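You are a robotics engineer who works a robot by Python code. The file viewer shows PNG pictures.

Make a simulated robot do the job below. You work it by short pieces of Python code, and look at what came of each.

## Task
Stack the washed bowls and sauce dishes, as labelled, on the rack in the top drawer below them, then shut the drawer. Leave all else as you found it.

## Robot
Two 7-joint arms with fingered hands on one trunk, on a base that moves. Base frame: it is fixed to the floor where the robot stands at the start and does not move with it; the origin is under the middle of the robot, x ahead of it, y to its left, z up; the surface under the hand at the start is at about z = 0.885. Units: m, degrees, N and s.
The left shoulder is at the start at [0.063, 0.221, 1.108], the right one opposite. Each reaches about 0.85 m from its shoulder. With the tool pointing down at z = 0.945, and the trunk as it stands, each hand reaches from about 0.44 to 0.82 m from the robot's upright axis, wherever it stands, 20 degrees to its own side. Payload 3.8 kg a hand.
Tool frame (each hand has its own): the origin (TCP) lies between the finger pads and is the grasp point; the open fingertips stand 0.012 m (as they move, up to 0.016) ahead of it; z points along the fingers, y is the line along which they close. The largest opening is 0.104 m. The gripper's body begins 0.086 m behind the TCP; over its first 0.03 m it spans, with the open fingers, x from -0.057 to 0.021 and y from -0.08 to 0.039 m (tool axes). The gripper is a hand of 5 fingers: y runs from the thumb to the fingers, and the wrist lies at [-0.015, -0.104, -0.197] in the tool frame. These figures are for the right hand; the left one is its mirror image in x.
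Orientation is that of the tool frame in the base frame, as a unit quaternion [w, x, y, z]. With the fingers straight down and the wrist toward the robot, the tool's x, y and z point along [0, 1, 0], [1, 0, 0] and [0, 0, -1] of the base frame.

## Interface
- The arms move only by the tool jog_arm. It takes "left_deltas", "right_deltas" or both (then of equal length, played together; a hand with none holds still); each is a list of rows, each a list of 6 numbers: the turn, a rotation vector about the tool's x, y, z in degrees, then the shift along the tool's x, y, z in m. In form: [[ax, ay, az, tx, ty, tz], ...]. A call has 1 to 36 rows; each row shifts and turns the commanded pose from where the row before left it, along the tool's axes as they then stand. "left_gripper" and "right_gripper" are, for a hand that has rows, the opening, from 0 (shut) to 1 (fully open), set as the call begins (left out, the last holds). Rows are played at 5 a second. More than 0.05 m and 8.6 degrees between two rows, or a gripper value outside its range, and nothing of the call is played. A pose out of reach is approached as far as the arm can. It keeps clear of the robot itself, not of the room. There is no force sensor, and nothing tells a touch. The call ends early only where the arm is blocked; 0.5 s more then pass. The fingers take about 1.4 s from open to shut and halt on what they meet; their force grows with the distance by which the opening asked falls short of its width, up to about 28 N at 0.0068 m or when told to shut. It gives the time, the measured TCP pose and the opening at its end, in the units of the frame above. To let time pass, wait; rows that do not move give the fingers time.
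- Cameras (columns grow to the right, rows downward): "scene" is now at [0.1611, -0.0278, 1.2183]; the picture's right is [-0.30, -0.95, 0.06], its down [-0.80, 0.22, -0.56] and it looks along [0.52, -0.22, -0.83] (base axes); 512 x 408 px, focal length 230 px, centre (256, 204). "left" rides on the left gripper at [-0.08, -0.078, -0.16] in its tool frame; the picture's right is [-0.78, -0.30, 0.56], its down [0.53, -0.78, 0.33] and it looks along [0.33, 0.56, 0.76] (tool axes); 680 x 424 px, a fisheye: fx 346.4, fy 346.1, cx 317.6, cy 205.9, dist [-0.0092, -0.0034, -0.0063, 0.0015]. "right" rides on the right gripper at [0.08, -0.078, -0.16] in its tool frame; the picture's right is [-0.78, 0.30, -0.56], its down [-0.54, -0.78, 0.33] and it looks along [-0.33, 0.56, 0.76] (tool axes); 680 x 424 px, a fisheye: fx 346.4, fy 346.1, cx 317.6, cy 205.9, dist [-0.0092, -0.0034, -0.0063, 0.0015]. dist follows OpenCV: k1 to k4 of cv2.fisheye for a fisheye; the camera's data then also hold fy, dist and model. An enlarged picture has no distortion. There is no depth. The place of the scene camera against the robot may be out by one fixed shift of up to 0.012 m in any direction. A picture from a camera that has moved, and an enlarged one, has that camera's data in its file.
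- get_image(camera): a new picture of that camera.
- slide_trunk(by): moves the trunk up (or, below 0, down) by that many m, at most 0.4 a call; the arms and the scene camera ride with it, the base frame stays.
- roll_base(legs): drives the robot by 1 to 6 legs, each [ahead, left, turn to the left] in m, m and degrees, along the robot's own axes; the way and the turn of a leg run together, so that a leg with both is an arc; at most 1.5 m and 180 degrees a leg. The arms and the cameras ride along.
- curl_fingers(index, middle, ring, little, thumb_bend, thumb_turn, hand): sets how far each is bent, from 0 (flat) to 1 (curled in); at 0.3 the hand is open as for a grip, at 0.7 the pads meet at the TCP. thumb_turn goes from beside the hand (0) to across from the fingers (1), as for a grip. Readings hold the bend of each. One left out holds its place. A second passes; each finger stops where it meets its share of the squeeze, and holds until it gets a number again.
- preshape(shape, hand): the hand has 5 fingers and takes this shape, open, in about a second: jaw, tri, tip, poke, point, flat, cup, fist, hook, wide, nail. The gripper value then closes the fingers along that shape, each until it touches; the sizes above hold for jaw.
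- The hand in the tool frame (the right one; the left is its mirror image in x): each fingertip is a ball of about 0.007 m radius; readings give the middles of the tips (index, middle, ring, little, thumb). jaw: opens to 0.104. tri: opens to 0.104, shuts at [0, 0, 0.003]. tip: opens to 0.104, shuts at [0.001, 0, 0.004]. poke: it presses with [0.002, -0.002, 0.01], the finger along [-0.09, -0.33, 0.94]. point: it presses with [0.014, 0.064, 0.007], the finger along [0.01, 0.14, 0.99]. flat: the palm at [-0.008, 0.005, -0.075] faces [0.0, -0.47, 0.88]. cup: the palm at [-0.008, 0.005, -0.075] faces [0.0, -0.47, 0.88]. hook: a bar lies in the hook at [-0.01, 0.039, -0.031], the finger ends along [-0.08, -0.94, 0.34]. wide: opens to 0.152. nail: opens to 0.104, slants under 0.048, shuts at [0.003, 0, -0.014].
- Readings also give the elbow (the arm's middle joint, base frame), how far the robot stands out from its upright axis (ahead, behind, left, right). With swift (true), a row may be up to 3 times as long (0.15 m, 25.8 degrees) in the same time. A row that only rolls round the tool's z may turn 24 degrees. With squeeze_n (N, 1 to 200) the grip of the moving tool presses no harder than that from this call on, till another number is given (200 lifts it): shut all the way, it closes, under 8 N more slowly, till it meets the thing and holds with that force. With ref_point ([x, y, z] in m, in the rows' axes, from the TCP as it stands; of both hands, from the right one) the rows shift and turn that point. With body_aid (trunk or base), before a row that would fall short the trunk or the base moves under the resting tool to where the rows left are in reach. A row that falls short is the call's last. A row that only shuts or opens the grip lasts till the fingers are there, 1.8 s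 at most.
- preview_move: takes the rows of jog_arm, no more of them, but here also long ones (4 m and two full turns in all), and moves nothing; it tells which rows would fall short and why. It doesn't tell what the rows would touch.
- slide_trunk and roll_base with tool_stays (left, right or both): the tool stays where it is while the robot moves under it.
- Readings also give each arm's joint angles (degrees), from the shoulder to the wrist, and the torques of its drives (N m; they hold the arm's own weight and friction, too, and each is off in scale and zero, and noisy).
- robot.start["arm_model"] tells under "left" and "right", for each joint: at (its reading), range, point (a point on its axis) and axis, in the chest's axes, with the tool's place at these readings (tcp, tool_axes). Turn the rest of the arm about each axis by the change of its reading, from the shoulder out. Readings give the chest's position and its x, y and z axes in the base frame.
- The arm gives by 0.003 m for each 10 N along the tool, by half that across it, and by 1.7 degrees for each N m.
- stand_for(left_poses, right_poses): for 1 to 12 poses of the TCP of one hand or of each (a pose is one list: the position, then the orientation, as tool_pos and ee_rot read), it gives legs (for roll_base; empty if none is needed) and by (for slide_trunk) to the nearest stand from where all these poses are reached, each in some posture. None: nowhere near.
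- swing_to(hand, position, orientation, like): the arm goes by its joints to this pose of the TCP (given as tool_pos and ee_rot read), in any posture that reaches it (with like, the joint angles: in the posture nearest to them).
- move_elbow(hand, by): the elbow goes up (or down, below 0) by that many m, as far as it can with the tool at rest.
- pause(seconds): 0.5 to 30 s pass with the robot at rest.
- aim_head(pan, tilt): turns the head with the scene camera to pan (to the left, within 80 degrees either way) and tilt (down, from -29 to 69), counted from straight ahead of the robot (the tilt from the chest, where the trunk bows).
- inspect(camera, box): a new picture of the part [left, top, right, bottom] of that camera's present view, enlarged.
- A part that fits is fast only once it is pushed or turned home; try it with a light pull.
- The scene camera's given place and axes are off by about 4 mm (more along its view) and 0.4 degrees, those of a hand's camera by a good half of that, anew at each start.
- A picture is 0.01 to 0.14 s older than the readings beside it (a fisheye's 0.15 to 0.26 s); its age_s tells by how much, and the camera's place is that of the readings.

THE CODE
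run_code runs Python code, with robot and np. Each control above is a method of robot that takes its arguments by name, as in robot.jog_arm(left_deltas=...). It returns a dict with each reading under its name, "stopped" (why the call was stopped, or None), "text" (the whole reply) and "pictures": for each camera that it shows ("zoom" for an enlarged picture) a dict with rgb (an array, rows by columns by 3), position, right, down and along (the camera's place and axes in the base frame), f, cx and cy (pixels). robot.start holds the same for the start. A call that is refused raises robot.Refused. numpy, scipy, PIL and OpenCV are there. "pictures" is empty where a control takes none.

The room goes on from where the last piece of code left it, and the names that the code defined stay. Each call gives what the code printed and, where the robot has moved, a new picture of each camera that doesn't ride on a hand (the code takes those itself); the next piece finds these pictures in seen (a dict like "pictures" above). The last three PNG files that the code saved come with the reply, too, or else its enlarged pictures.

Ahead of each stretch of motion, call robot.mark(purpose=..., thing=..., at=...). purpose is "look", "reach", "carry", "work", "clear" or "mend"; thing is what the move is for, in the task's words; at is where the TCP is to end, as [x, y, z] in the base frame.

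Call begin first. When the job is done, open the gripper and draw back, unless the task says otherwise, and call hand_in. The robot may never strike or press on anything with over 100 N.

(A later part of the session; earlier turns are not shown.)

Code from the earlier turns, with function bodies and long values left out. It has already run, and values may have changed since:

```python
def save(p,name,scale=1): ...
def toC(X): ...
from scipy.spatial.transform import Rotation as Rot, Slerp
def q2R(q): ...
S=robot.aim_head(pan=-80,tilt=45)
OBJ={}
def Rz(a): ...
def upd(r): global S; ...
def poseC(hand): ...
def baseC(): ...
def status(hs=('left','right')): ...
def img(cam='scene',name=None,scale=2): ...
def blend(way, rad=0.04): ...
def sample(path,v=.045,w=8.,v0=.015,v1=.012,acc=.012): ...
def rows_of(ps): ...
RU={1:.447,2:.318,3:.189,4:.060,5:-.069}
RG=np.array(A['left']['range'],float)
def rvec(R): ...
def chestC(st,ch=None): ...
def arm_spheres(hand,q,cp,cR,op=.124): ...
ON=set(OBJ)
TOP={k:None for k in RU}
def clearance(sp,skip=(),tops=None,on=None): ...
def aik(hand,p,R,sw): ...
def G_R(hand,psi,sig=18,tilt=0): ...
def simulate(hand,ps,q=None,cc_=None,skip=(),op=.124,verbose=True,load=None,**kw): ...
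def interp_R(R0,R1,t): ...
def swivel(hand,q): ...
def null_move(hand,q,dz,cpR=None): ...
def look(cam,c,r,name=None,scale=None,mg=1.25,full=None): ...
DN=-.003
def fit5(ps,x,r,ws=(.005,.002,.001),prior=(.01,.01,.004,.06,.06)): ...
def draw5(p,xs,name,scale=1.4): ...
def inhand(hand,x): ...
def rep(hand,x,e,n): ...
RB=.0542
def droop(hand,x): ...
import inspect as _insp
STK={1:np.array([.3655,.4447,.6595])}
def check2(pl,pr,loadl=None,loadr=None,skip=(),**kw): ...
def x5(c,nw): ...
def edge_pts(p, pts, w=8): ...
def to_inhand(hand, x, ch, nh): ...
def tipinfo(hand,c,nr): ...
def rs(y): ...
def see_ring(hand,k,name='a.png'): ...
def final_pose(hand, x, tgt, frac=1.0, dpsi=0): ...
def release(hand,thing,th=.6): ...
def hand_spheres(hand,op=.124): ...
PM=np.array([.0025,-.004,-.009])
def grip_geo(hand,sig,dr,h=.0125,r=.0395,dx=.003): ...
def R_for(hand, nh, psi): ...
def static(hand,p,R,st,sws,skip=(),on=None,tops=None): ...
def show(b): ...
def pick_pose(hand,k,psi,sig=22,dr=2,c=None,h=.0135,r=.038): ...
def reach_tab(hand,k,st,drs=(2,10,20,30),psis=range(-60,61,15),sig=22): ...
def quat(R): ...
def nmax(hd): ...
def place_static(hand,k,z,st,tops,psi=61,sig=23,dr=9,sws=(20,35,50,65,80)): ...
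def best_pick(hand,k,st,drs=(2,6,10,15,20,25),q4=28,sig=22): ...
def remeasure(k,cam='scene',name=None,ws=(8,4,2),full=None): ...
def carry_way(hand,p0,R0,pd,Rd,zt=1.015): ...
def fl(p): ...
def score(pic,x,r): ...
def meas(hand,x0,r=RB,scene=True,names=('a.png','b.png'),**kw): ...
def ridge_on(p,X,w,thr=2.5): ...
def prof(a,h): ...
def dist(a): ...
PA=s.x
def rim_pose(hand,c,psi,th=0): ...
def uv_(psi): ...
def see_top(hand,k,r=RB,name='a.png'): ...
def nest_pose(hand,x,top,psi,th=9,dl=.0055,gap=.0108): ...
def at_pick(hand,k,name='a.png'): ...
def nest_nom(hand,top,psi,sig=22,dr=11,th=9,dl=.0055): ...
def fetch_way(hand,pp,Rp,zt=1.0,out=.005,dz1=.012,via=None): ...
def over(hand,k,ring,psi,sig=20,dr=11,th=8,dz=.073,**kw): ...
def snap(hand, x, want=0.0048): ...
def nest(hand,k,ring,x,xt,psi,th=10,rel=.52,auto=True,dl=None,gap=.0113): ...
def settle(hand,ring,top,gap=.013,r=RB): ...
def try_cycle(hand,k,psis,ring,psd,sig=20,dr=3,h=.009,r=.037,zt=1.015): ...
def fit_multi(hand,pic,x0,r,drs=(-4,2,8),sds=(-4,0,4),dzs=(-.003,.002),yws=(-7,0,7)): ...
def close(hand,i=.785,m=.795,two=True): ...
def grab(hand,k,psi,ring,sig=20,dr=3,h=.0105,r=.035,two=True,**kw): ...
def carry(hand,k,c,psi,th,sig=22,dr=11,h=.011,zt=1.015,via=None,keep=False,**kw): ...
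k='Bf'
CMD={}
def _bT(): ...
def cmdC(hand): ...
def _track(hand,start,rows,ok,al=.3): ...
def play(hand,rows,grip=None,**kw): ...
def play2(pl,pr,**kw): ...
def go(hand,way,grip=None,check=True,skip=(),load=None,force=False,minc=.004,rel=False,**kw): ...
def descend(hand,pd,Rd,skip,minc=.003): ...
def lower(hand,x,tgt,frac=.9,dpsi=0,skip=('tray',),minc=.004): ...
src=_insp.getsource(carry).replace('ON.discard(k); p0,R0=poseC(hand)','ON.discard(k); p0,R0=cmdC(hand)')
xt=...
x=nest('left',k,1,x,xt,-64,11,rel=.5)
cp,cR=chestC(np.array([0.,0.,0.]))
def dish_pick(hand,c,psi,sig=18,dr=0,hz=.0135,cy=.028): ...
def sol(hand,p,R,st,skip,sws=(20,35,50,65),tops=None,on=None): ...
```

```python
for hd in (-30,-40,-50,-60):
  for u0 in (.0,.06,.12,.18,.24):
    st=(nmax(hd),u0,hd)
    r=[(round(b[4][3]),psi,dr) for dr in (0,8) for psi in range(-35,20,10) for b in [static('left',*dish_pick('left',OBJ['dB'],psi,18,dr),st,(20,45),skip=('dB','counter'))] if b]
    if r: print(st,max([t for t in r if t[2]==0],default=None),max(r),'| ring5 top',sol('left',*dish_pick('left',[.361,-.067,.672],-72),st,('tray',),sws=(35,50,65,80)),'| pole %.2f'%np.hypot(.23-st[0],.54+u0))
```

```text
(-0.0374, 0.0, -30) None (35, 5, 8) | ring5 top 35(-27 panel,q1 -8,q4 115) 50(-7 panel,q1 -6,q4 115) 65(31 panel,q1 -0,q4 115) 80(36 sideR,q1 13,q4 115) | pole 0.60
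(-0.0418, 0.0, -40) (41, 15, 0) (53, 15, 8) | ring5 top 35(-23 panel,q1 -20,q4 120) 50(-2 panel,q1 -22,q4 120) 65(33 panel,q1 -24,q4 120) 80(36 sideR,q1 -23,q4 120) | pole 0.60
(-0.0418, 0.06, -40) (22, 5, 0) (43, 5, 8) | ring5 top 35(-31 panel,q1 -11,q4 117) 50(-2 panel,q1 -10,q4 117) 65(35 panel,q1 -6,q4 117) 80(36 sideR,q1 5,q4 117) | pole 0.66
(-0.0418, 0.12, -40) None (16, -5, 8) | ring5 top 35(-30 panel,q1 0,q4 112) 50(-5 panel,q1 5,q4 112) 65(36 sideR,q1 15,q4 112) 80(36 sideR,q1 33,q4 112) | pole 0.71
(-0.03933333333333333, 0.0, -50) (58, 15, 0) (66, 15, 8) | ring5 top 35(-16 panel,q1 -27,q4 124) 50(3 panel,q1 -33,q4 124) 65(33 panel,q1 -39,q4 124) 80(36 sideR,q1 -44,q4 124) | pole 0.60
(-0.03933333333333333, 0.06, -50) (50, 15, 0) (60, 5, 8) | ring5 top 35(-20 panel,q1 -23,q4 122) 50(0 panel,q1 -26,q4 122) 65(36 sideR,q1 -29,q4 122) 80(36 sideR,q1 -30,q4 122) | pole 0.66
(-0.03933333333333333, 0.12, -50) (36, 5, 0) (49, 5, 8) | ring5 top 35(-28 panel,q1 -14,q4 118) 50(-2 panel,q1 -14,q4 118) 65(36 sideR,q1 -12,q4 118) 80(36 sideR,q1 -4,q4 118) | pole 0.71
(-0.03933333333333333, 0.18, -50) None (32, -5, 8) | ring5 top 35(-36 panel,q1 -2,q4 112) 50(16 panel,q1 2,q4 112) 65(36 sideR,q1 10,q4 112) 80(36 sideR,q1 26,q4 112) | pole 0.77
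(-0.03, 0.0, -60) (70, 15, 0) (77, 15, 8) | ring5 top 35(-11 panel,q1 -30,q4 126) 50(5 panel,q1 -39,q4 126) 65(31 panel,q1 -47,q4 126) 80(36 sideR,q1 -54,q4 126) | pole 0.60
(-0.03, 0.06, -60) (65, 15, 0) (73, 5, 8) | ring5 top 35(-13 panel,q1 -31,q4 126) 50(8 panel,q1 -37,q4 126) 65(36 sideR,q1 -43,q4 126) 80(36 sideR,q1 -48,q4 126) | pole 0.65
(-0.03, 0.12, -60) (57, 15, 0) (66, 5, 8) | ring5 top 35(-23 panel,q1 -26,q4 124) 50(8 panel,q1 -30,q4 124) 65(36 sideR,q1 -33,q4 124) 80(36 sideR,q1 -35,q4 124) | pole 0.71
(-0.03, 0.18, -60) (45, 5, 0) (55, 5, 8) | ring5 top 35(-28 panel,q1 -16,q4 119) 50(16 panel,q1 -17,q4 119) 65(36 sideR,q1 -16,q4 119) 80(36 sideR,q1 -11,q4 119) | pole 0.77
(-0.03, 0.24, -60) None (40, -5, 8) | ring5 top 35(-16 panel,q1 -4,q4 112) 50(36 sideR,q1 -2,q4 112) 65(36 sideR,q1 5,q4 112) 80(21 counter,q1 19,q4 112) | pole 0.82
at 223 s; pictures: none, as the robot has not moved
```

```python
def move_with_base(pose,b0,b1):
    Q=Rz(b1[2]-b0[2]); return np.r_[b1[:2],0]+Q@(pose[0]-np.r_[b0[:2],0]),Q@pose[1]
def fway(p0,R0,pp,Rp,zt=.98):
    w=[(np.r_[p0[:2],.80],R0,.02),(np.r_[p0[:2]+[.01,0],zt],interp_R(R0,Rp,.1),.08)] if p0[2]<.8 else []
    return w+[(np.r_[pp[:2],zt],Rp,.035),(pp,Rp)]
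def run(st,q,pose,seq,dz=0,zt=.98,psd=-75,verbose=True):
    cc_=chestC(np.array(st,float)); on=set(ON)-{'dL'}
    if dz: q=null_move('left',q,dz,cc_)
    print(' start q',q.round(),'sw %.0f'%swivel('left',q))
    for i,(k,psi,dr) in enumerate(seq):
        if psi is not None:
            pp,Rp=dish_pick('left',OBJ[k],psi,18,dr); ps=sample(blend([pose]+fway(*pose,pp,Rp,zt))); print(k,'fetch',end=''); q=simulate('left',ps,q=q,cc_=cc_,skip=(k,'tray','counter'),on=on)[0]; pose=(pp,Rp); on.discard(k)
        pd,Rd=dish_pick('left',[.361,-.067,.633 if i==0 else .652+.008*i],psd)
        way=([(np.r_[pose[0][:2],zt],pose[1],.045)] if pose[0][2]<.95 else [])+[(np.r_[pd[:2],zt],interp_R(pose[1],Rd,.93),.085),(np.r_[pd[:2],.83],Rd,.02),(pd,Rd)]
        ps=sample(blend([pose]+way),v=.04); print(k,'carry',end=''); q=simulate('left',ps[1:],q=q,cc_=cc_,skip=('tray',)+(('counter',) if psi is not None else ()),on=on)[0]; pose=(pd,Rd); print('      sw %.0f'%swivel('left',q))
    return q,pose
for psi in (0,-20):
    pp,Rp=dish_pick('left',OBJ['dL'],psi); ps=sample(blend([cmdC('left')]+fetch_way('left',pp,Rp,out=.001)+[(pp+[0,0,.1],Rp)]))
    qL=simulate('left',ps,skip=('dL','s1','counter'))[0]
    for st in ((-.039,.18,-50),(-.037,.2,-30)):
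        pose=move_with_base((pp+[0,0,.1],Rp),baseC(),np.array(st)); print(psi,st,pose[0].round(2))
        run(st,qL,pose,[('dL',None,0),('dA',-30,0),('dC',-30,0)]+([('dB',-5,8)] if st[2]==-50 else []))
```

```text
rows 23 clear 22 sideL sph 26 row 0 | load 9000 None None| err 0.1 | lim j4 11 | dq 7 | q [ 62.  85. -37.  99.  95. -64.  20.] elb [0.12 0.97 1.1 ]
0 (-0.039, 0.18, -50) [0.61 0.02 1.  ]
 start q [ 62.  85. -37.  99.  95. -64.  20.] sw 79
dL carry  rows 17 clear 31 counter sph 5 row 16 | load 9000 None None| err 0.1 | lim j4 10 | dq 6 | q [ 33.  60. -64. 104.  53. -24.  25.] elb [0.4  0.37 0.96]
      sw 85
dA fetch  rows 18 clear 33 sideR sph 35 row 2 | load 9000 None None| err 0.1 | lim j4 10 | dq 8 | q [ 53. 111. -57. 122.  82. -33.  50.] elb [0.36 0.49 1.18]
dA carry  rows 18 clear 33 sideR sph 35 row 16 | load 9000 None None| err 0.1 | lim j4 9 | dq 7 | q [ 33.  63. -61. 109.  53. -27.  26.] elb [0.41 0.38 0.97]
      sw 84
dC fetch  rows 18 clear 33 sideR sph 35 row 2 | load 9000 None None| err 0.1 | lim j4 10 | dq 9 | q [ 66.  56. -46.  86.  57. -64.  49.] elb [0.45 0.3  1.02]
dC carry  rows 18 clear 33 sideR sph 35 row 16 | load 9000 None None| err 0.1 | lim j4 10 | dq 8 | q [ 32.  64. -60. 110.  54. -28.  26.] elb [0.41 0.38 0.97]
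      sw 84
dB fetch  rows 23 clear 33 sideR sph 35 row 1 | load 9000 None None| err 0.2 | lim j4 9 | dq 17 | q [ 83.  37. -46.  32.  39. -49.  46.] elb [0.45 0.19 1.06]
dB carry  rows 23 clear 33 sideR sph 35 row 21 | load 9000 None None| err 0.2 | lim j4 9 | dq 17 | q [ 31.  64. -58. 112.  54. -30.  26.] elb [0.41 0.38 0.97]
      sw 83
0 (-0.037, 0.2, -30) [0.62 0.27 1.  ]
 start q [ 62.  85. -37.  99.  95. -64.  20.] sw 79
dL carry  rows 21 clear 33 sideR sph 35 row 19 | load 9000 None None| err 0.2 | lim j4 25 | dq 6 | q [ 48.  31. -71.  86.  63. -37.   4.] elb [0.34 0.39 0.9 ]
      sw 63
dA fetch  rows 18 clear 33 sideR sph 35 row 2 | load 9000 None None| err 0.1 | lim j4 30 | dq 5 | q [ 62.  61. -49. 107.  64. -62.  45.] elb [0.37 0.5  1.03]
dA carry  rows 18 clear 33 sideR sph 35 row 16 | load 9000 None None| err 0.0 | lim j4 29 | dq 5 | q [ 49.  33. -70.  91.  61. -40.   7.] elb [0.34 0.39 0.91]
      sw 63
dC fetch  rows 18 clear 33 sideR sph 35 row 1 | load 9000 None None| err 0.1 | lim j4 30 | dq 12 | q [ 83.  17. -59.  55.  55. -60.  38.] elb [0.4  0.27 1.04]
dC carry  rows 18 clear 33 sideR sph 35 row 16 | load 9000 None None| err 0.0 | lim j4 30 | dq 11 | q [ 49.  34. -69.  92.  61. -42.   8.] elb [0.34 0.4  0.91]
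      sw 63
Traceback (most recent call last):
  File "code162", line 18, in <module>
    pp,Rp=dish_pick('left',OBJ['dL'],psi); ps=sample(blend([cmdC('left')]+fetch_way('left',pp,Rp,out=.001)+[(pp+[0,0,.1],Rp)]))
                                                                          ~~~~~~~~~^^^^^^^^^^^^^^^^^^^^^^^
  File "code143", line 2, in fetch_way
    p0,R0=poseC(hand); w=[]
          ~~~~~^^^^^^
  File "code16", line 9, in poseC
    p,R=pose(hand); return toC(p),C.T@R
        ~~~~^^^^^^
TypeError: 'tuple' object is not callable
at 223 s; pictures: none, as the robot has not moved
```

```python
def pose(hand): return np.array(S[hand+'_tool_pos'],float),q2R(S[hand+'_ee_rot'])
print(poseC('left'))
for kk,nm in (('dB','a.png'),('dC','b.png')):
    z=look('scene',OBJ[kk][:3]-[0,0,.01],.05,mg=1.3); xx=fit5([z],np.r_[OBJ[kk][:3],0,0],.0494,ws=(.004,.002,.001),prior=(.01,.01,.0003,.002,.002))[0]; print(kk,xx)
    draw5(z,[(xx,.0494),(xx-[0,0,.0275,0,0],.029),(xx-[0,0,.015,0,0],.044)],nm,2)
```

```text
(array([0.339 , 0.4652, 0.6777]), array([[ 0.86  ,  0.4403, -0.2579],
       [ 0.4116, -0.8973, -0.1596],
       [-0.3017,  0.0311, -0.9529]]))
dB [ 0.8731 -0.0758  0.9121  0.0008 -0.0042]
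dC [ 0.657  -0.1324  0.912  -0.0018 -0.004 ]
at 223 s; pictures: a.png, b.png
```

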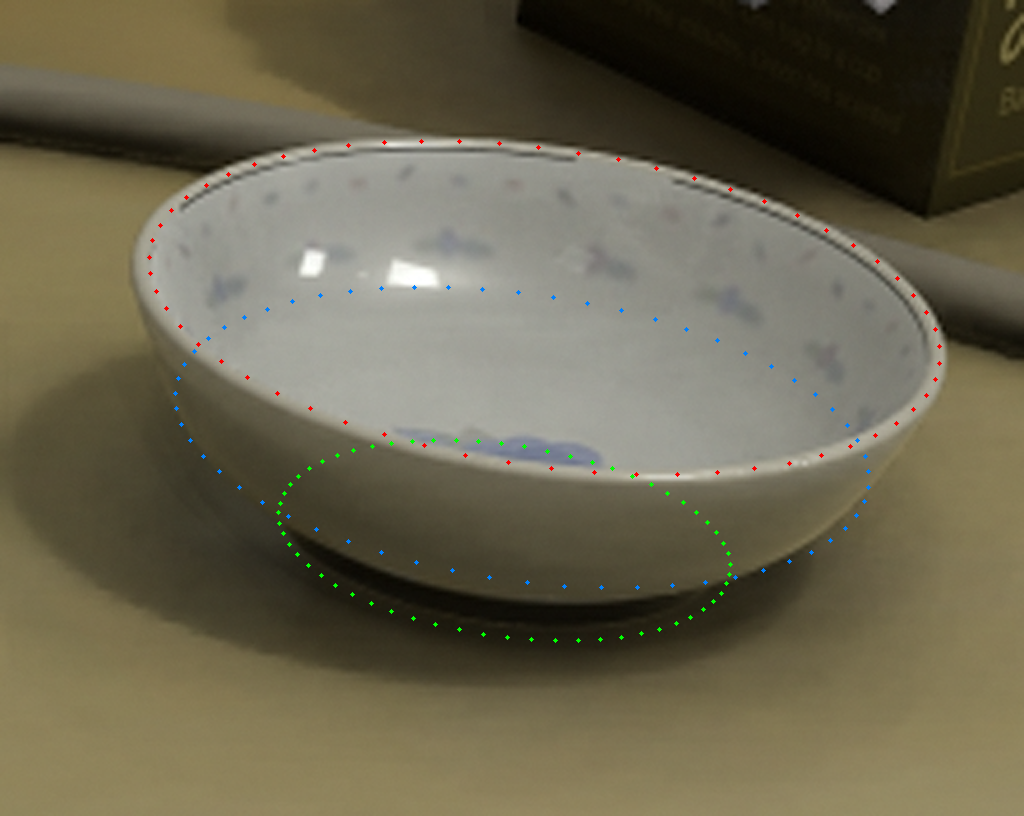

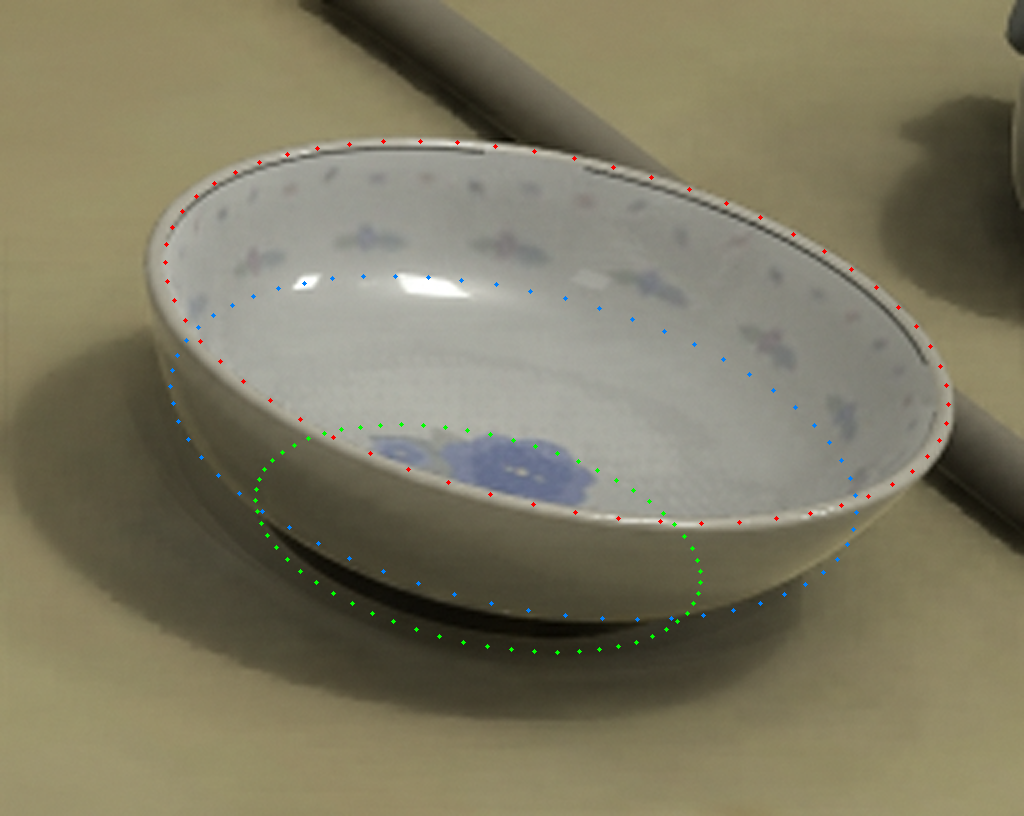

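```python
p=img('scene','a.png',2); pl=img('left','b.png',1.4); status()
print(PM,PA,RB,DN,RU)
z=look('scene',OBJ['dL'][:3],.06,name='c.png',full=p)
print(z is None)
```

```text
t 223.2 base [-0.0044  0.4599 -1.1589] chest [0.019  0.4619 1.1161] stopped None
left [0.339  0.4652 0.6777] y [ 0.44 -0.9   0.03] z [-0.26 -0.16 -0.95] open 0.0211 q [43.6, 47.1, -71.0, 112.2, 67.5, -42.8, -5.5] elb [0.194 0.878 0.931]
right [ 0.519  -0.0383  1.0701] y [0.98 0.18 0.13] z [ 0.07  0.32 -0.94] open 0.0572 q [-3.7, 105.7, 18.9, 73.9, 136.7, -62.8, -23.2] elb [ 0.091 -0.041  1.189]
[ 0.0025 -0.004  -0.009 ] [ 0.017   0.0067 -0.0032  0.0177] 0.0542 -0.003 {1: np.float64(0.4456330236319891), 2: np.float64(0.3172183213497636), 3: np.float64(0.18874475771193336), 4: np.float64(0.06014657207632422), 5: np.float64(-0.06681539973516291)}
True
at 223 s; pictures: a.png, b.png
```

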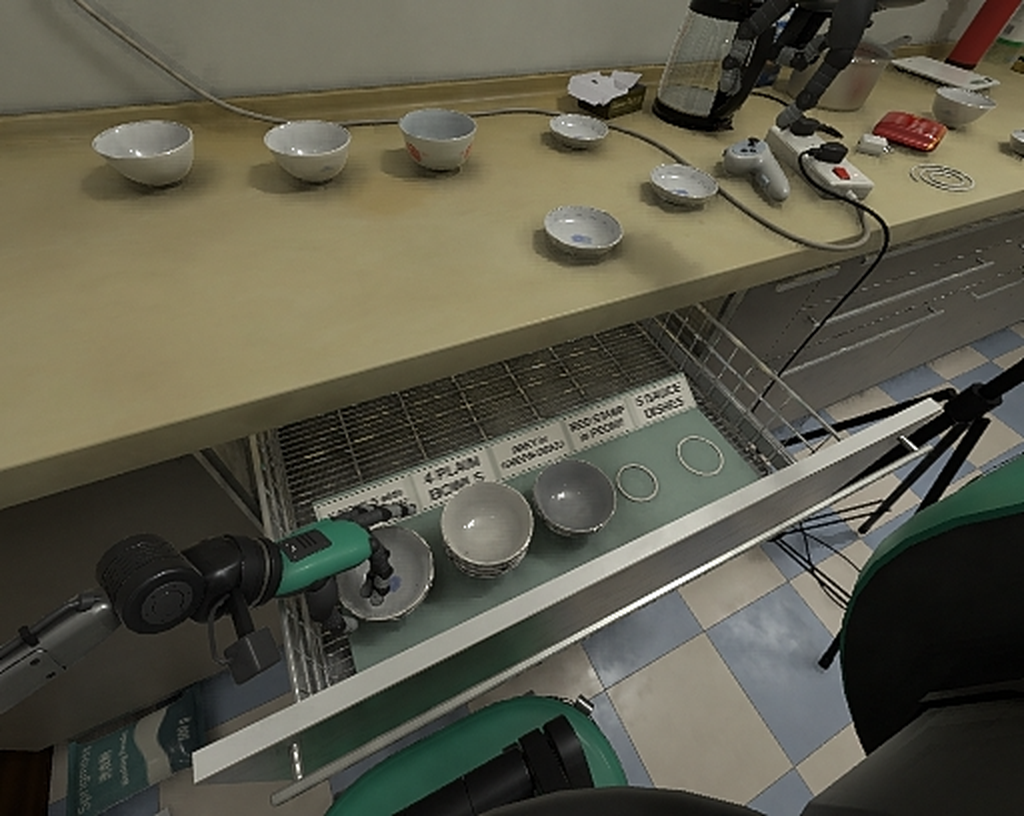

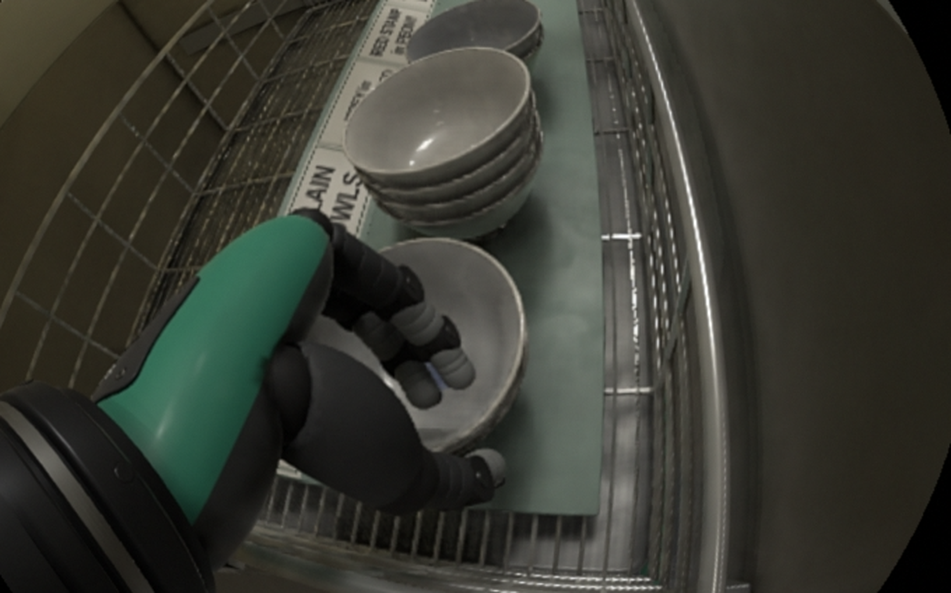

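```python
def ftips(b):
    # left-hand index/middle tip guess against bend (from readings)
    t=(b-.73)/.02
    return np.array([-.0049,.0008,-.0003])+t*np.array([.0003,-.0037,-.0032]),np.array([.0109,-.0012,-.0034])+t*np.array([-.0002,-.0035,-.0035])
for sig in (10,14,18):
  for dr in (0,5):
    pp,Rp=dish_pick('left',OBJ['dL'],0,sig,dr,.0125,.029)
    s=''
    for b in (.73,.76):
        for t in ftips(b):
            d=pp+Rp@t-OBJ['dL'][:3]; s+=' h %.1f r %.1f t %.1f|'%(d[2]*1000,np.hypot(*d[:2])*1000,d[1]*1000)
    for t in ([0,-.0347,.0036],[0,-.015,.0045]):
        d=pp+Rp@np.array(t)-OBJ['dL'][:3]; s+=' T h %.1f r %.1f t %.1f|'%(d[2]*1000,np.hypot(*d[:2])*1000,d[1]*1000)
    print(sig,dr,s)
for psi in (-15,0,15):
    pp,Rp=dish_pick('left',OBJ['dL'],psi,16,0,.0125,.029)
    ps=sample(blend([cmdC('left')]+fetch_way('left',pp,Rp,zt=.98,out=.001)),v1=.006); simulate('left',ps,skip=('dL','tray','s1'))
```

```text
10 0  h -11.4 r 28.6 t -4.8| h -11.0 r 32.3 t 11.3| h -6.7 r 33.9 t -3.5| h -5.8 r 37.4 t 11.9| T h -16.0 r 63.7 t -0.6| T h -16.9 r 44.0 t -0.8|
10 5  h -11.3 r 28.6 t -4.8| h -11.2 r 32.5 t 11.3| h -7.1 r 34.4 t -3.6| h -6.4 r 38.1 t 11.8| T h -19.0 r 63.3 t -1.1| T h -18.2 r 43.6 t -1.0|
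14 0  h -11.0 r 28.6 t -4.7| h -11.8 r 32.3 t 11.4| h -6.5 r 33.9 t -3.1| h -6.7 r 37.5 t 12.4| T h -16.0 r 63.7 t -0.9| T h -16.9 r 44.0 t -1.1|
14 5  h -11.0 r 28.6 t -4.7| h -12.0 r 32.5 t 11.4| h -6.9 r 34.3 t -3.2| h -7.2 r 38.2 t 12.2| T h -18.9 r 63.3 t -1.6| T h -18.1 r 43.6 t -1.4|
18 0  h -10.7 r 28.6 t -4.6| h -12.6 r 32.3 t 11.4| h -6.3 r 33.9 t -2.7| h -7.5 r 37.7 t 12.8| T h -15.9 r 63.7 t -1.1| T h -16.8 r 44.0 t -1.4|
18 5  h -10.6 r 28.6 t -4.5| h -12.7 r 32.5 t 11.4| h -6.7 r 34.3 t -2.8| h -8.1 r 38.3 t 12.6| T h -18.8 r 63.3 t -2.0| T h -18.0 r 43.6 t -1.8|
  rows 21 clear 4 counter sph 28 row 20 | load 9000 None None| err 0.1 | lim j4 11 | dq 7 | q [ 54.  82. -42.  92. 104. -56.  -7.] elb [0.13 0.97 1.08]
  rows 21 clear 4 counter sph 28 row 20 | load 9000 None None| err 0.2 | lim j4 11 | dq 7 | q [ 54.  87. -45. 102.  91. -49.  19.] elb [0.11 0.97 1.1 ]
  rows 21 clear 4 counter sph 28 row 20 | load 9000 None None| err 0.1 | lim j4 10 | dq 8 | q [ 54.  88. -47. 109.  73. -50.  48.] elb [0.11 0.97 1.1 ]
at 223 s; pictures: none, as the robot has not moved
```

```python
E=(-0.039,0.18,-50)
for sig in (8,12,15,18):
    for psi in (-85,-75,-65):
        pd,Rd=dish_pick('left',[.361,-.067,.631],psi,sig,0,.0125,.033)
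        print(sig,psi,sol('left',pd,Rd,E,('tray',),sws=(35,50,65,80)))
print(swivel('left',np.array([54,87,-45,102,91,-49,19.])))
```

```text
8 -85 35(-39 panel,q1 -0,q4 106) 50(13 panel,q1 4,q4 106) 65(29 sideR,q1 13,q4 106) 80(29 sideR,q1 30,q4 106)
8 -75 35(-36 panel,q1 -3,q4 110) 50(13 panel,q1 3,q4 110) 65(14 panel,q1 13,q4 110) 80(14 panel,q1 30,q4 110)
8 -65 35(-33 panel,q1 -4,q4 112) 50(-2 panel,q1 3,q4 112) 65(-2 panel,q1 14,q4 112) 80(-2 panel,q1 34,q4 112)
12 -85 35(-40 panel,q1 1,q4 104) 50(13 panel,q1 5,q4 104) 65(29 sideR,q1 13,q4 104) 80(29 sideR,q1 29,q4 104)
12 -75 35(-38 panel,q1 -2,q4 108) 50(10 panel,q1 2,q4 108) 65(26 panel,q1 11,q4 108) 80(26 panel,q1 28,q4 108)
12 -65 35(-34 panel,q1 -4,q4 111) 50(10 panel,q1 1,q4 111) 65(10 panel,q1 12,q4 111) 80(10 panel,q1 30,q4 111)
15 -85 35(-40 panel,q1 2,q4 102) 50(13 panel,q1 6,q4 102) 65(29 sideR,q1 13,q4 102) 80(29 sideR,q1 28,q4 102)
15 -75 35(-39 panel,q1 -2,q4 107) 50(8 panel,q1 2,q4 107) 65(35 panel,q1 11,q4 107) 80(35 panel,q1 26,q4 107)
15 -65 35(-35 panel,q1 -5,q4 110) 50(8 panel,q1 0,q4 110) 65(18 panel,q1 10,q4 110) 80(18 panel,q1 28,q4 110)
18 -85 35(-40 panel,q1 3,q4 100) 50(13 panel,q1 6,q4 100) 65(29 sideR,q1 14,q4 100) 80(28 counter,q1 28,q4 100)
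18 -75 35(-40 panel,q1 -2,q4 105) 50(6 panel,q1 2,q4 105) 65(35 sign,q1 10,q4 105) 80(35 sign,q1 25,q4 105)
18 -65 35(-36 panel,q1 -5,q4 109) 50(5 panel,q1 -0,q4 109) 65(27 panel,q1 9,q4 109) 80(27 panel,q1 25,q4 109)
89.16376245488391
at 223 s; pictures: none, as the robot has not moved
```

```python
def dpick(hand,c,psi,sig=12,dr=0,hz=.0125,cy=.029,tt=.003):
    p,R=dish_pick(hand,c,psi,sig,dr,hz,cy); m=1 if hand=='left' else -1
    return p-m*tt*uv_(psi+90),R
pp,Rp=dpick('left',OBJ['dL'],0)
robot.mark(purpose='reach',thing='sauce dish',at=fl(pp))
ok=go('left',fetch_way('left',pp+[0,0,.022],Rp,zt=.985,out=.001),skip=('dL','tray','s1'),v1=.008,minc=.002)
if ok:
    upd(robot.curl_fingers(hand='left',index=.762,middle=.765,thumb_bend=.55)); print(S['left_bend'],S['left_fingertips'])
    status(['left']); xk=at_pick('left','dL'); img('left','b.png',1.4)
```

```text
rows 21 clear 22 sideL sph 26 row 0 | load 9000 None None| err 0.1 | lim j4 11 | dq 7 | q [ 57.  86. -44. 104.  86. -54.  23.] elb [0.11 0.97 1.1 ]
   track left [-1.2 -2.1  0.9] [-0.01 -0.03  0.07]
[0.76, 0.76, 0.0, 0.01, 0.5, 1.0] [[-0.0056, -0.0062, -0.0056], [0.0099, -0.0048, -0.0084], [0.0334, 0.0969, -0.0244], [0.053, 0.0762, -0.0369], [0.0, -0.0266, 0.0022]]
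t 228.7 base [-0.0044  0.4599 -1.1589] chest [0.0188 0.4619 1.1166] stopped None
left [0.5362 0.8393 0.9225] y [1. 0. 0.] z [ 0.   -0.21 -0.98] open 0.0085 q [54.4, 85.9, -41.2, 104.6, 85.3, -54.9, 23.3] elb [0.111 0.971 1.096]
dL seen [0.5653 0.8439 0.9121] d [-1.3 -0.5  0.1] e 0.04 [48] in hand [ 6.6 29.2  9.2]
i h 17.3 r 36.3 | m h 16.8 r 34.6 | r h 26.8 r 75.6 | l h 35.1 r 72.6 | t h 8.6 r 55.9 |
at 229 s; pictures: scene, a.png, b.png
```

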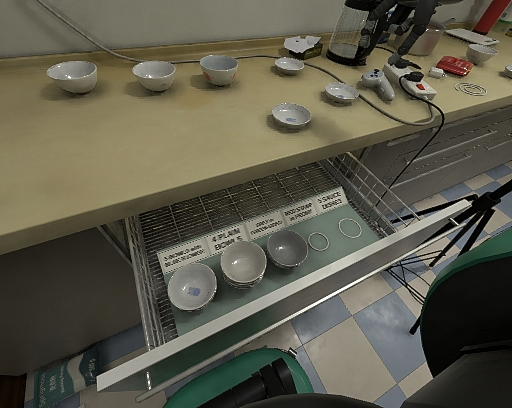

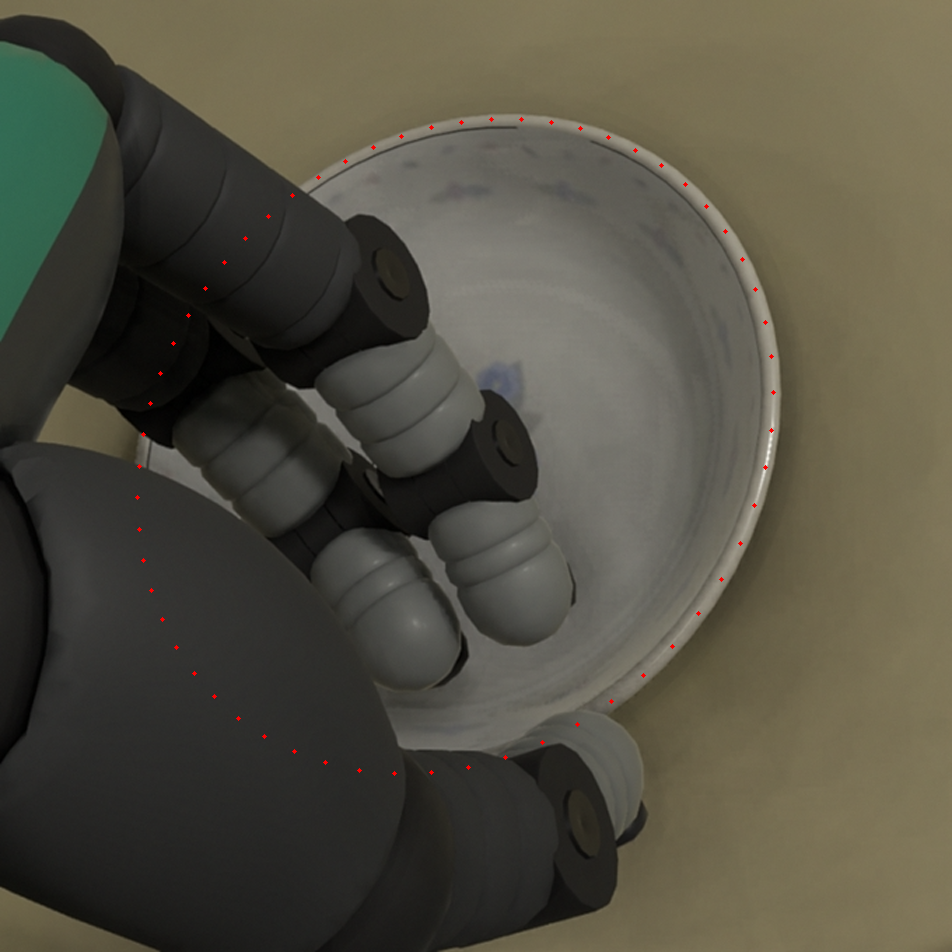

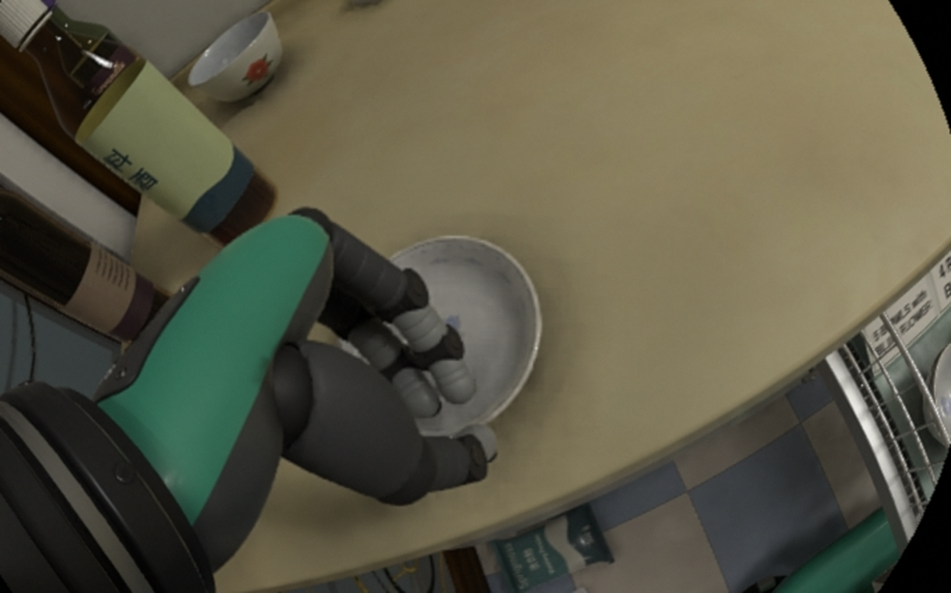

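```python
OBJ['dL'][:2]=xk[:2]
pp,Rp=dpick('left',OBJ['dL'],0,hz=.0135,cy=.0285,tt=.002)
upd(robot.curl_fingers(hand='left',thumb_bend=.5)); print(S['left_bend'],S['left_fingertips'][4])
go('left',[(pp,Rp)],skip=('dL',),v=.015,v1=.005,minc=.001,rel=True); print(pp,poseC('left')[0])
xk=at_pick('left','dL')
```

```text
[0.76, 0.76, 0.0, 0.01, 0.49, 1.0] [0.0, -0.034, 0.0025]
  rows 3 clear 3 counter sph 28 row 2 | load 9000 None None| err 0.1 | lim j4 39 | dq 2 | q [ 52.  86. -43. 104.  85. -51.  23.] elb [0.11 0.97 1.09]
[0.5368 0.8419 0.8985] [0.539  0.8411 0.8996]
dL seen [0.5648 0.8459 0.9119] d [-0.6  2.  -0.2] e 0.03 [53] in hand [  2.1  25.7 -13. ]
i h -4.2 r 33.4 | m h -4.8 r 31.5 | r h 1.5 r 78.6 | l h 10.6 r 74.8 | t h -12.1 r 60.5 |
at 231 s; pictures: scene, a.png
```

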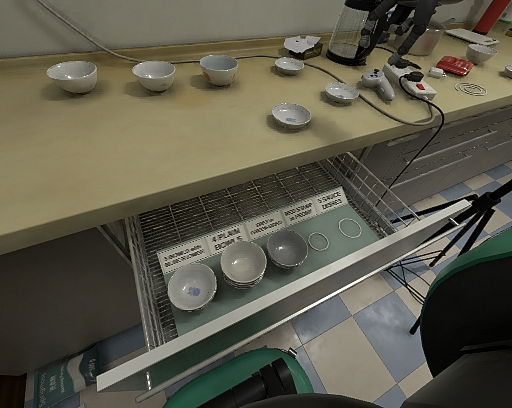

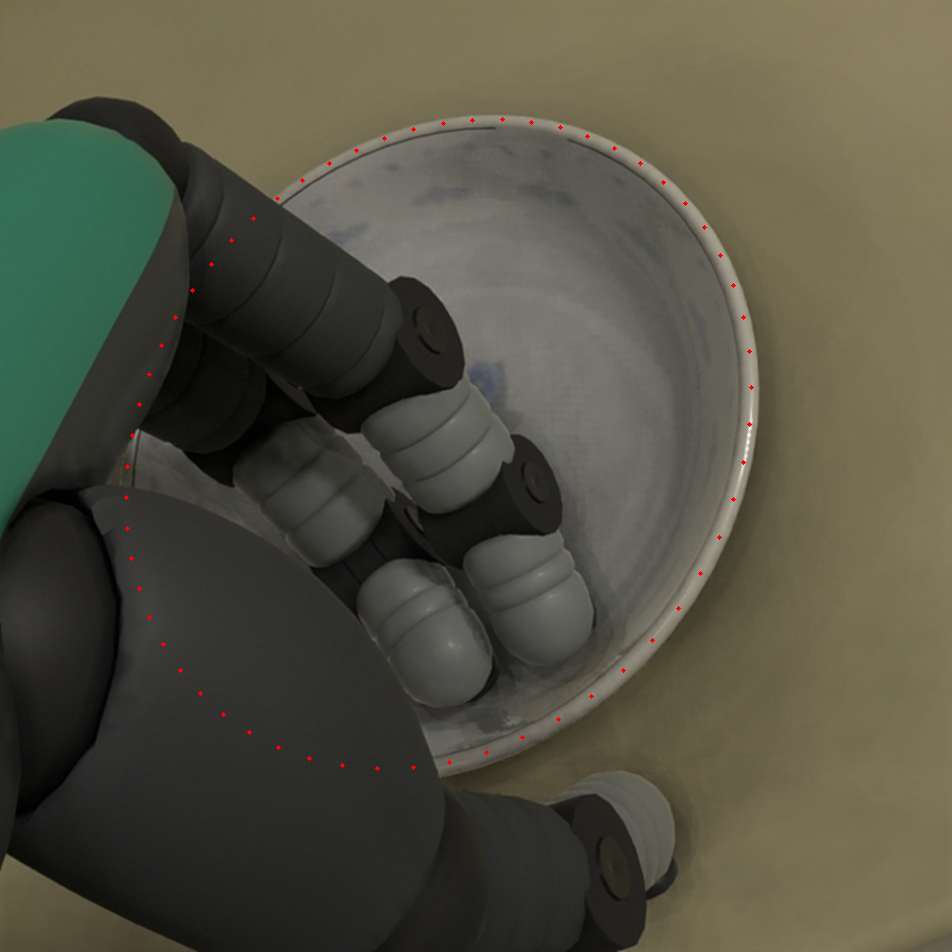

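```python
print(np.degrees(xk[3:])); status(['left']); print(S['left_fingertips'],S['left_bend'],S['left_joint torques'])
p,R=poseC('left'); print([(p+R@np.array(t)).round(4) for t in S['left_fingertips']])
z=look('left',OBJ['dL'][:3],.0497,mg=1.4)
for r in (.049,.0494,.0498,.0502):
    x,e,n=fit5([z],np.r_[OBJ['dL'][:3],0,0],r,ws=(.004,.002,.001),prior=(.01,.01,.01,.1,.1)); print(r,x[:3],np.degrees(x[3:]).round(2),round(e,3))
img('left','b.png',1.4)
```

```text
[ 0.0806 -2.5019]
t 230.7 base [-0.0044  0.4599 -1.1589] chest [0.0164 0.4598 1.1167] stopped None
left [0.539  0.8411 0.8996] y [1. 0. 0.] z [ 0.   -0.21 -0.98] open 0.0147 q [52.4, 85.4, -42.5, 103.8, 84.2, -51.7, 23.0] elb [0.115 0.971 1.093]
[[-0.0056, -0.0062, -0.0056], [0.0099, -0.0048, -0.0084], [0.0334, 0.0969, -0.0244], [0.053, 0.0762, -0.0369], [0.0, -0.034, 0.0025]] [0.76, 0.76, 0.0, 0.01, 0.49, 1.0] [6.8, 8.97, 7.36, -0.17, -0.16, 0.59, -0.05]
[array([0.5328, 0.8368, 0.9062]), array([0.5342, 0.8525, 0.9058]), array([0.6359, 0.879 , 0.9166]), array([0.6152, 0.9007, 0.9247]), array([0.505 , 0.8405, 0.8971])]
0.049 [0.564  0.8455 0.913 ] [ 0.16 -2.56] 0.04
0.0494 [0.5648 0.8459 0.9118] [ 0.15 -2.51] 0.03
0.0498 [0.5656 0.8463 0.9105] [ 0.16 -2.5 ] 0.03
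0.0502 [0.5665 0.8467 0.9091] [ 0.17 -2.56] 0.04
at 231 s; pictures: b.png
```

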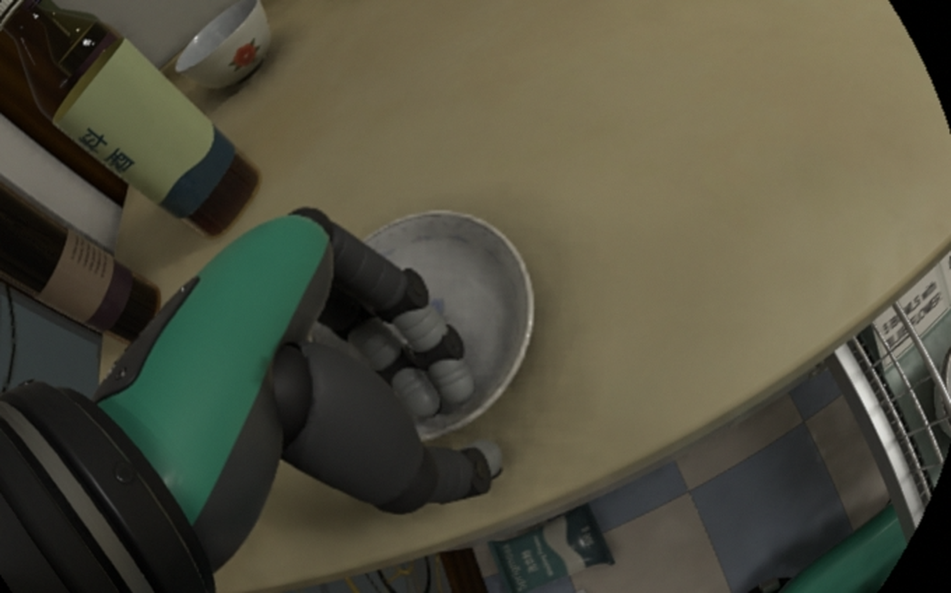

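```python
close('left',i=.78,m=.785,two=False)
RD=.0492
x=meas('left',np.r_[xk[:3],0,0],r=RD,scene=False,drs=(-6,0,4),sds=(-2,2)); status(['left']); print(S['left_joint torques'])
```

```text
231.8 [0.77, 0.77, 0.0, 0.01, 0.67, 1.0] [[-5.1, -6.1, -7.8], [9.5, -4.5, -10.6], [0.8, -17.9, 4.6]]
droop -2.6 side -0.5 score 45 rim [0.5715 0.8476 0.9072] tilt [ 0.5 -2.6] in hand [ 5.4 33.9 -6.4] [-0.216 -0.039 -0.976] e 0.05 [50]
i h 5.2 r 41.1 | m h 4.7 r 38.6 | r h 9.1 r 70.7 | l h 17.8 r 68.3 | t h -7.7 r 52.6 | 
t 231.8 base [-0.0044  0.4599 -1.1589] chest [0.0162 0.46   1.1167] stopped None
left [0.5376 0.841  0.9019] y [1.   0.   0.01] z [ 0.01 -0.21 -0.98] open 0.0026 q [52.3, 85.6, -42.5, 103.9, 84.3, -51.2, 23.1] elb [0.113 0.972 1.09 ]
[5.76, 9.12, 6.42, 0.09, -0.01, 0.55, -0.1]
at 232 s; pictures: scene, a.png
```

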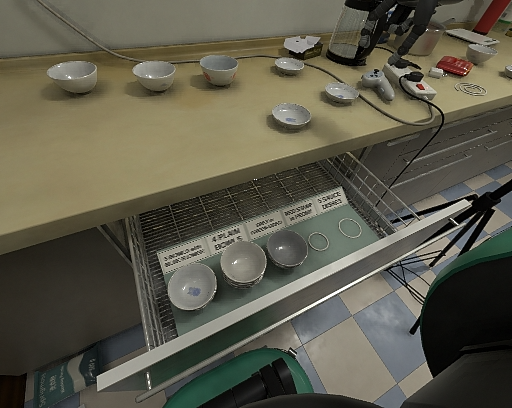

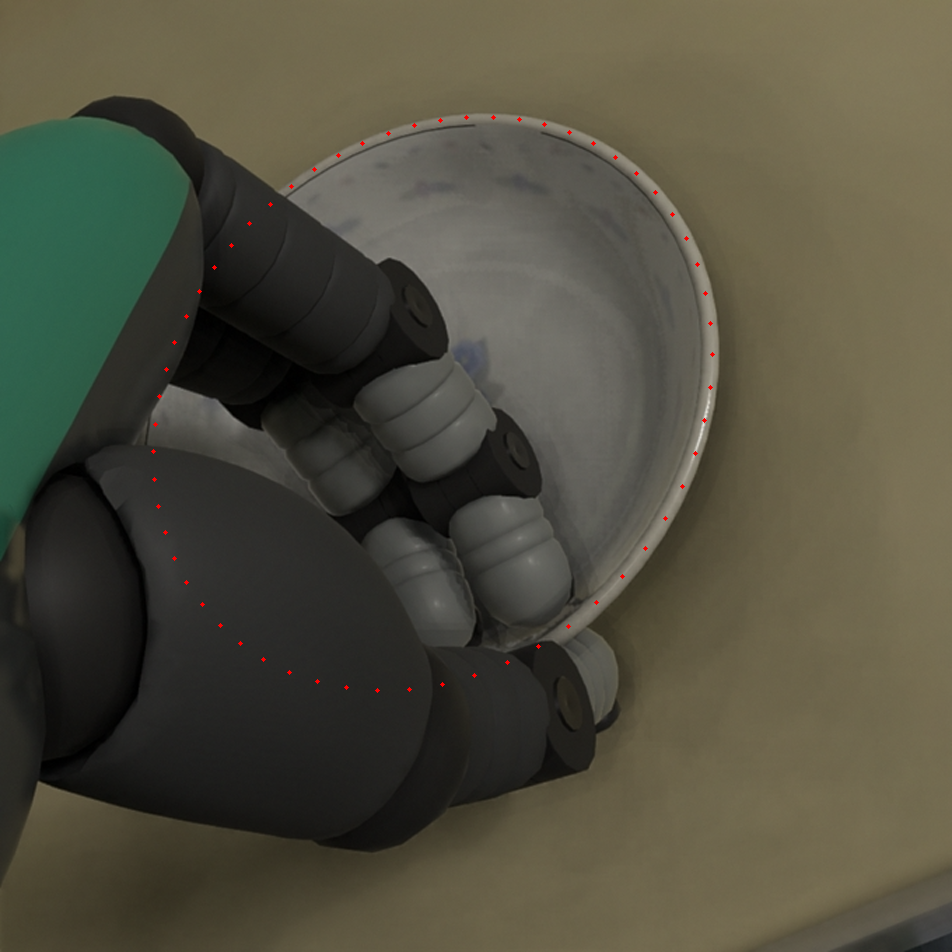

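```python
z=look('left',x[:3],RD+.002,mg=1.45); print(z['rgb'].shape)
def refit(z,x,r,dz,ws=(.003,.002,.001)):
    p,R=poseC('left'); d=x[:3]-toC(z['position']); d/=np.linalg.norm(d); y=x.copy(); y[:3]+=d*dz
    return fit5([z],y,r,ws=ws,prior=(.01,.01,.01,.2,.2))
for dz in (0,-.004,-.008):
    y,e,n=refit(z,x,RD,dz); print(dz,droop('left',y),end=' '); rep('left',y,e,n); tipinfo('left',*inhand('left',y))
draw5(z,[(y,RD)],'a.png'); save(z,'b.png',1.4)
```

```text
(680, 680, 3)
0 droop -2.5 side -0.7 rim [0.5717 0.8476 0.907 ] tilt [ 0.7 -2.5] in hand [ 5.4 34.1 -6.2] [-0.22  -0.038 -0.975] e 0.03 [50]
i h 5.4 r 41.3 | m h 4.9 r 38.8 | r h 9.2 r 70.5 | l h 17.9 r 68.2 | t h -7.5 r 52.8 | 
-0.004 droop -2.6 side -0.7 rim [0.5717 0.8476 0.907 ] tilt [ 0.7 -2.6] in hand [ 5.4 34.1 -6.2] [-0.22  -0.039 -0.975] e 0.04 [50]
i h 5.5 r 41.2 | m h 4.9 r 38.8 | r h 9.2 r 70.5 | l h 17.9 r 68.3 | t h -7.5 r 52.8 | 
-0.008 droop -2.5 side -0.7 rim [0.5717 0.8476 0.9071] tilt [ 0.7 -2.5] in hand [ 5.4 34.1 -6.3] [-0.22  -0.038 -0.975] e 0.04 [50]
i h 5.3 r 41.2 | m h 4.8 r 38.7 | r h 9.2 r 70.6 | l h 17.8 r 68.3 | t h -7.6 r 52.7 |
at 232 s; pictures: a.png, b.png
```

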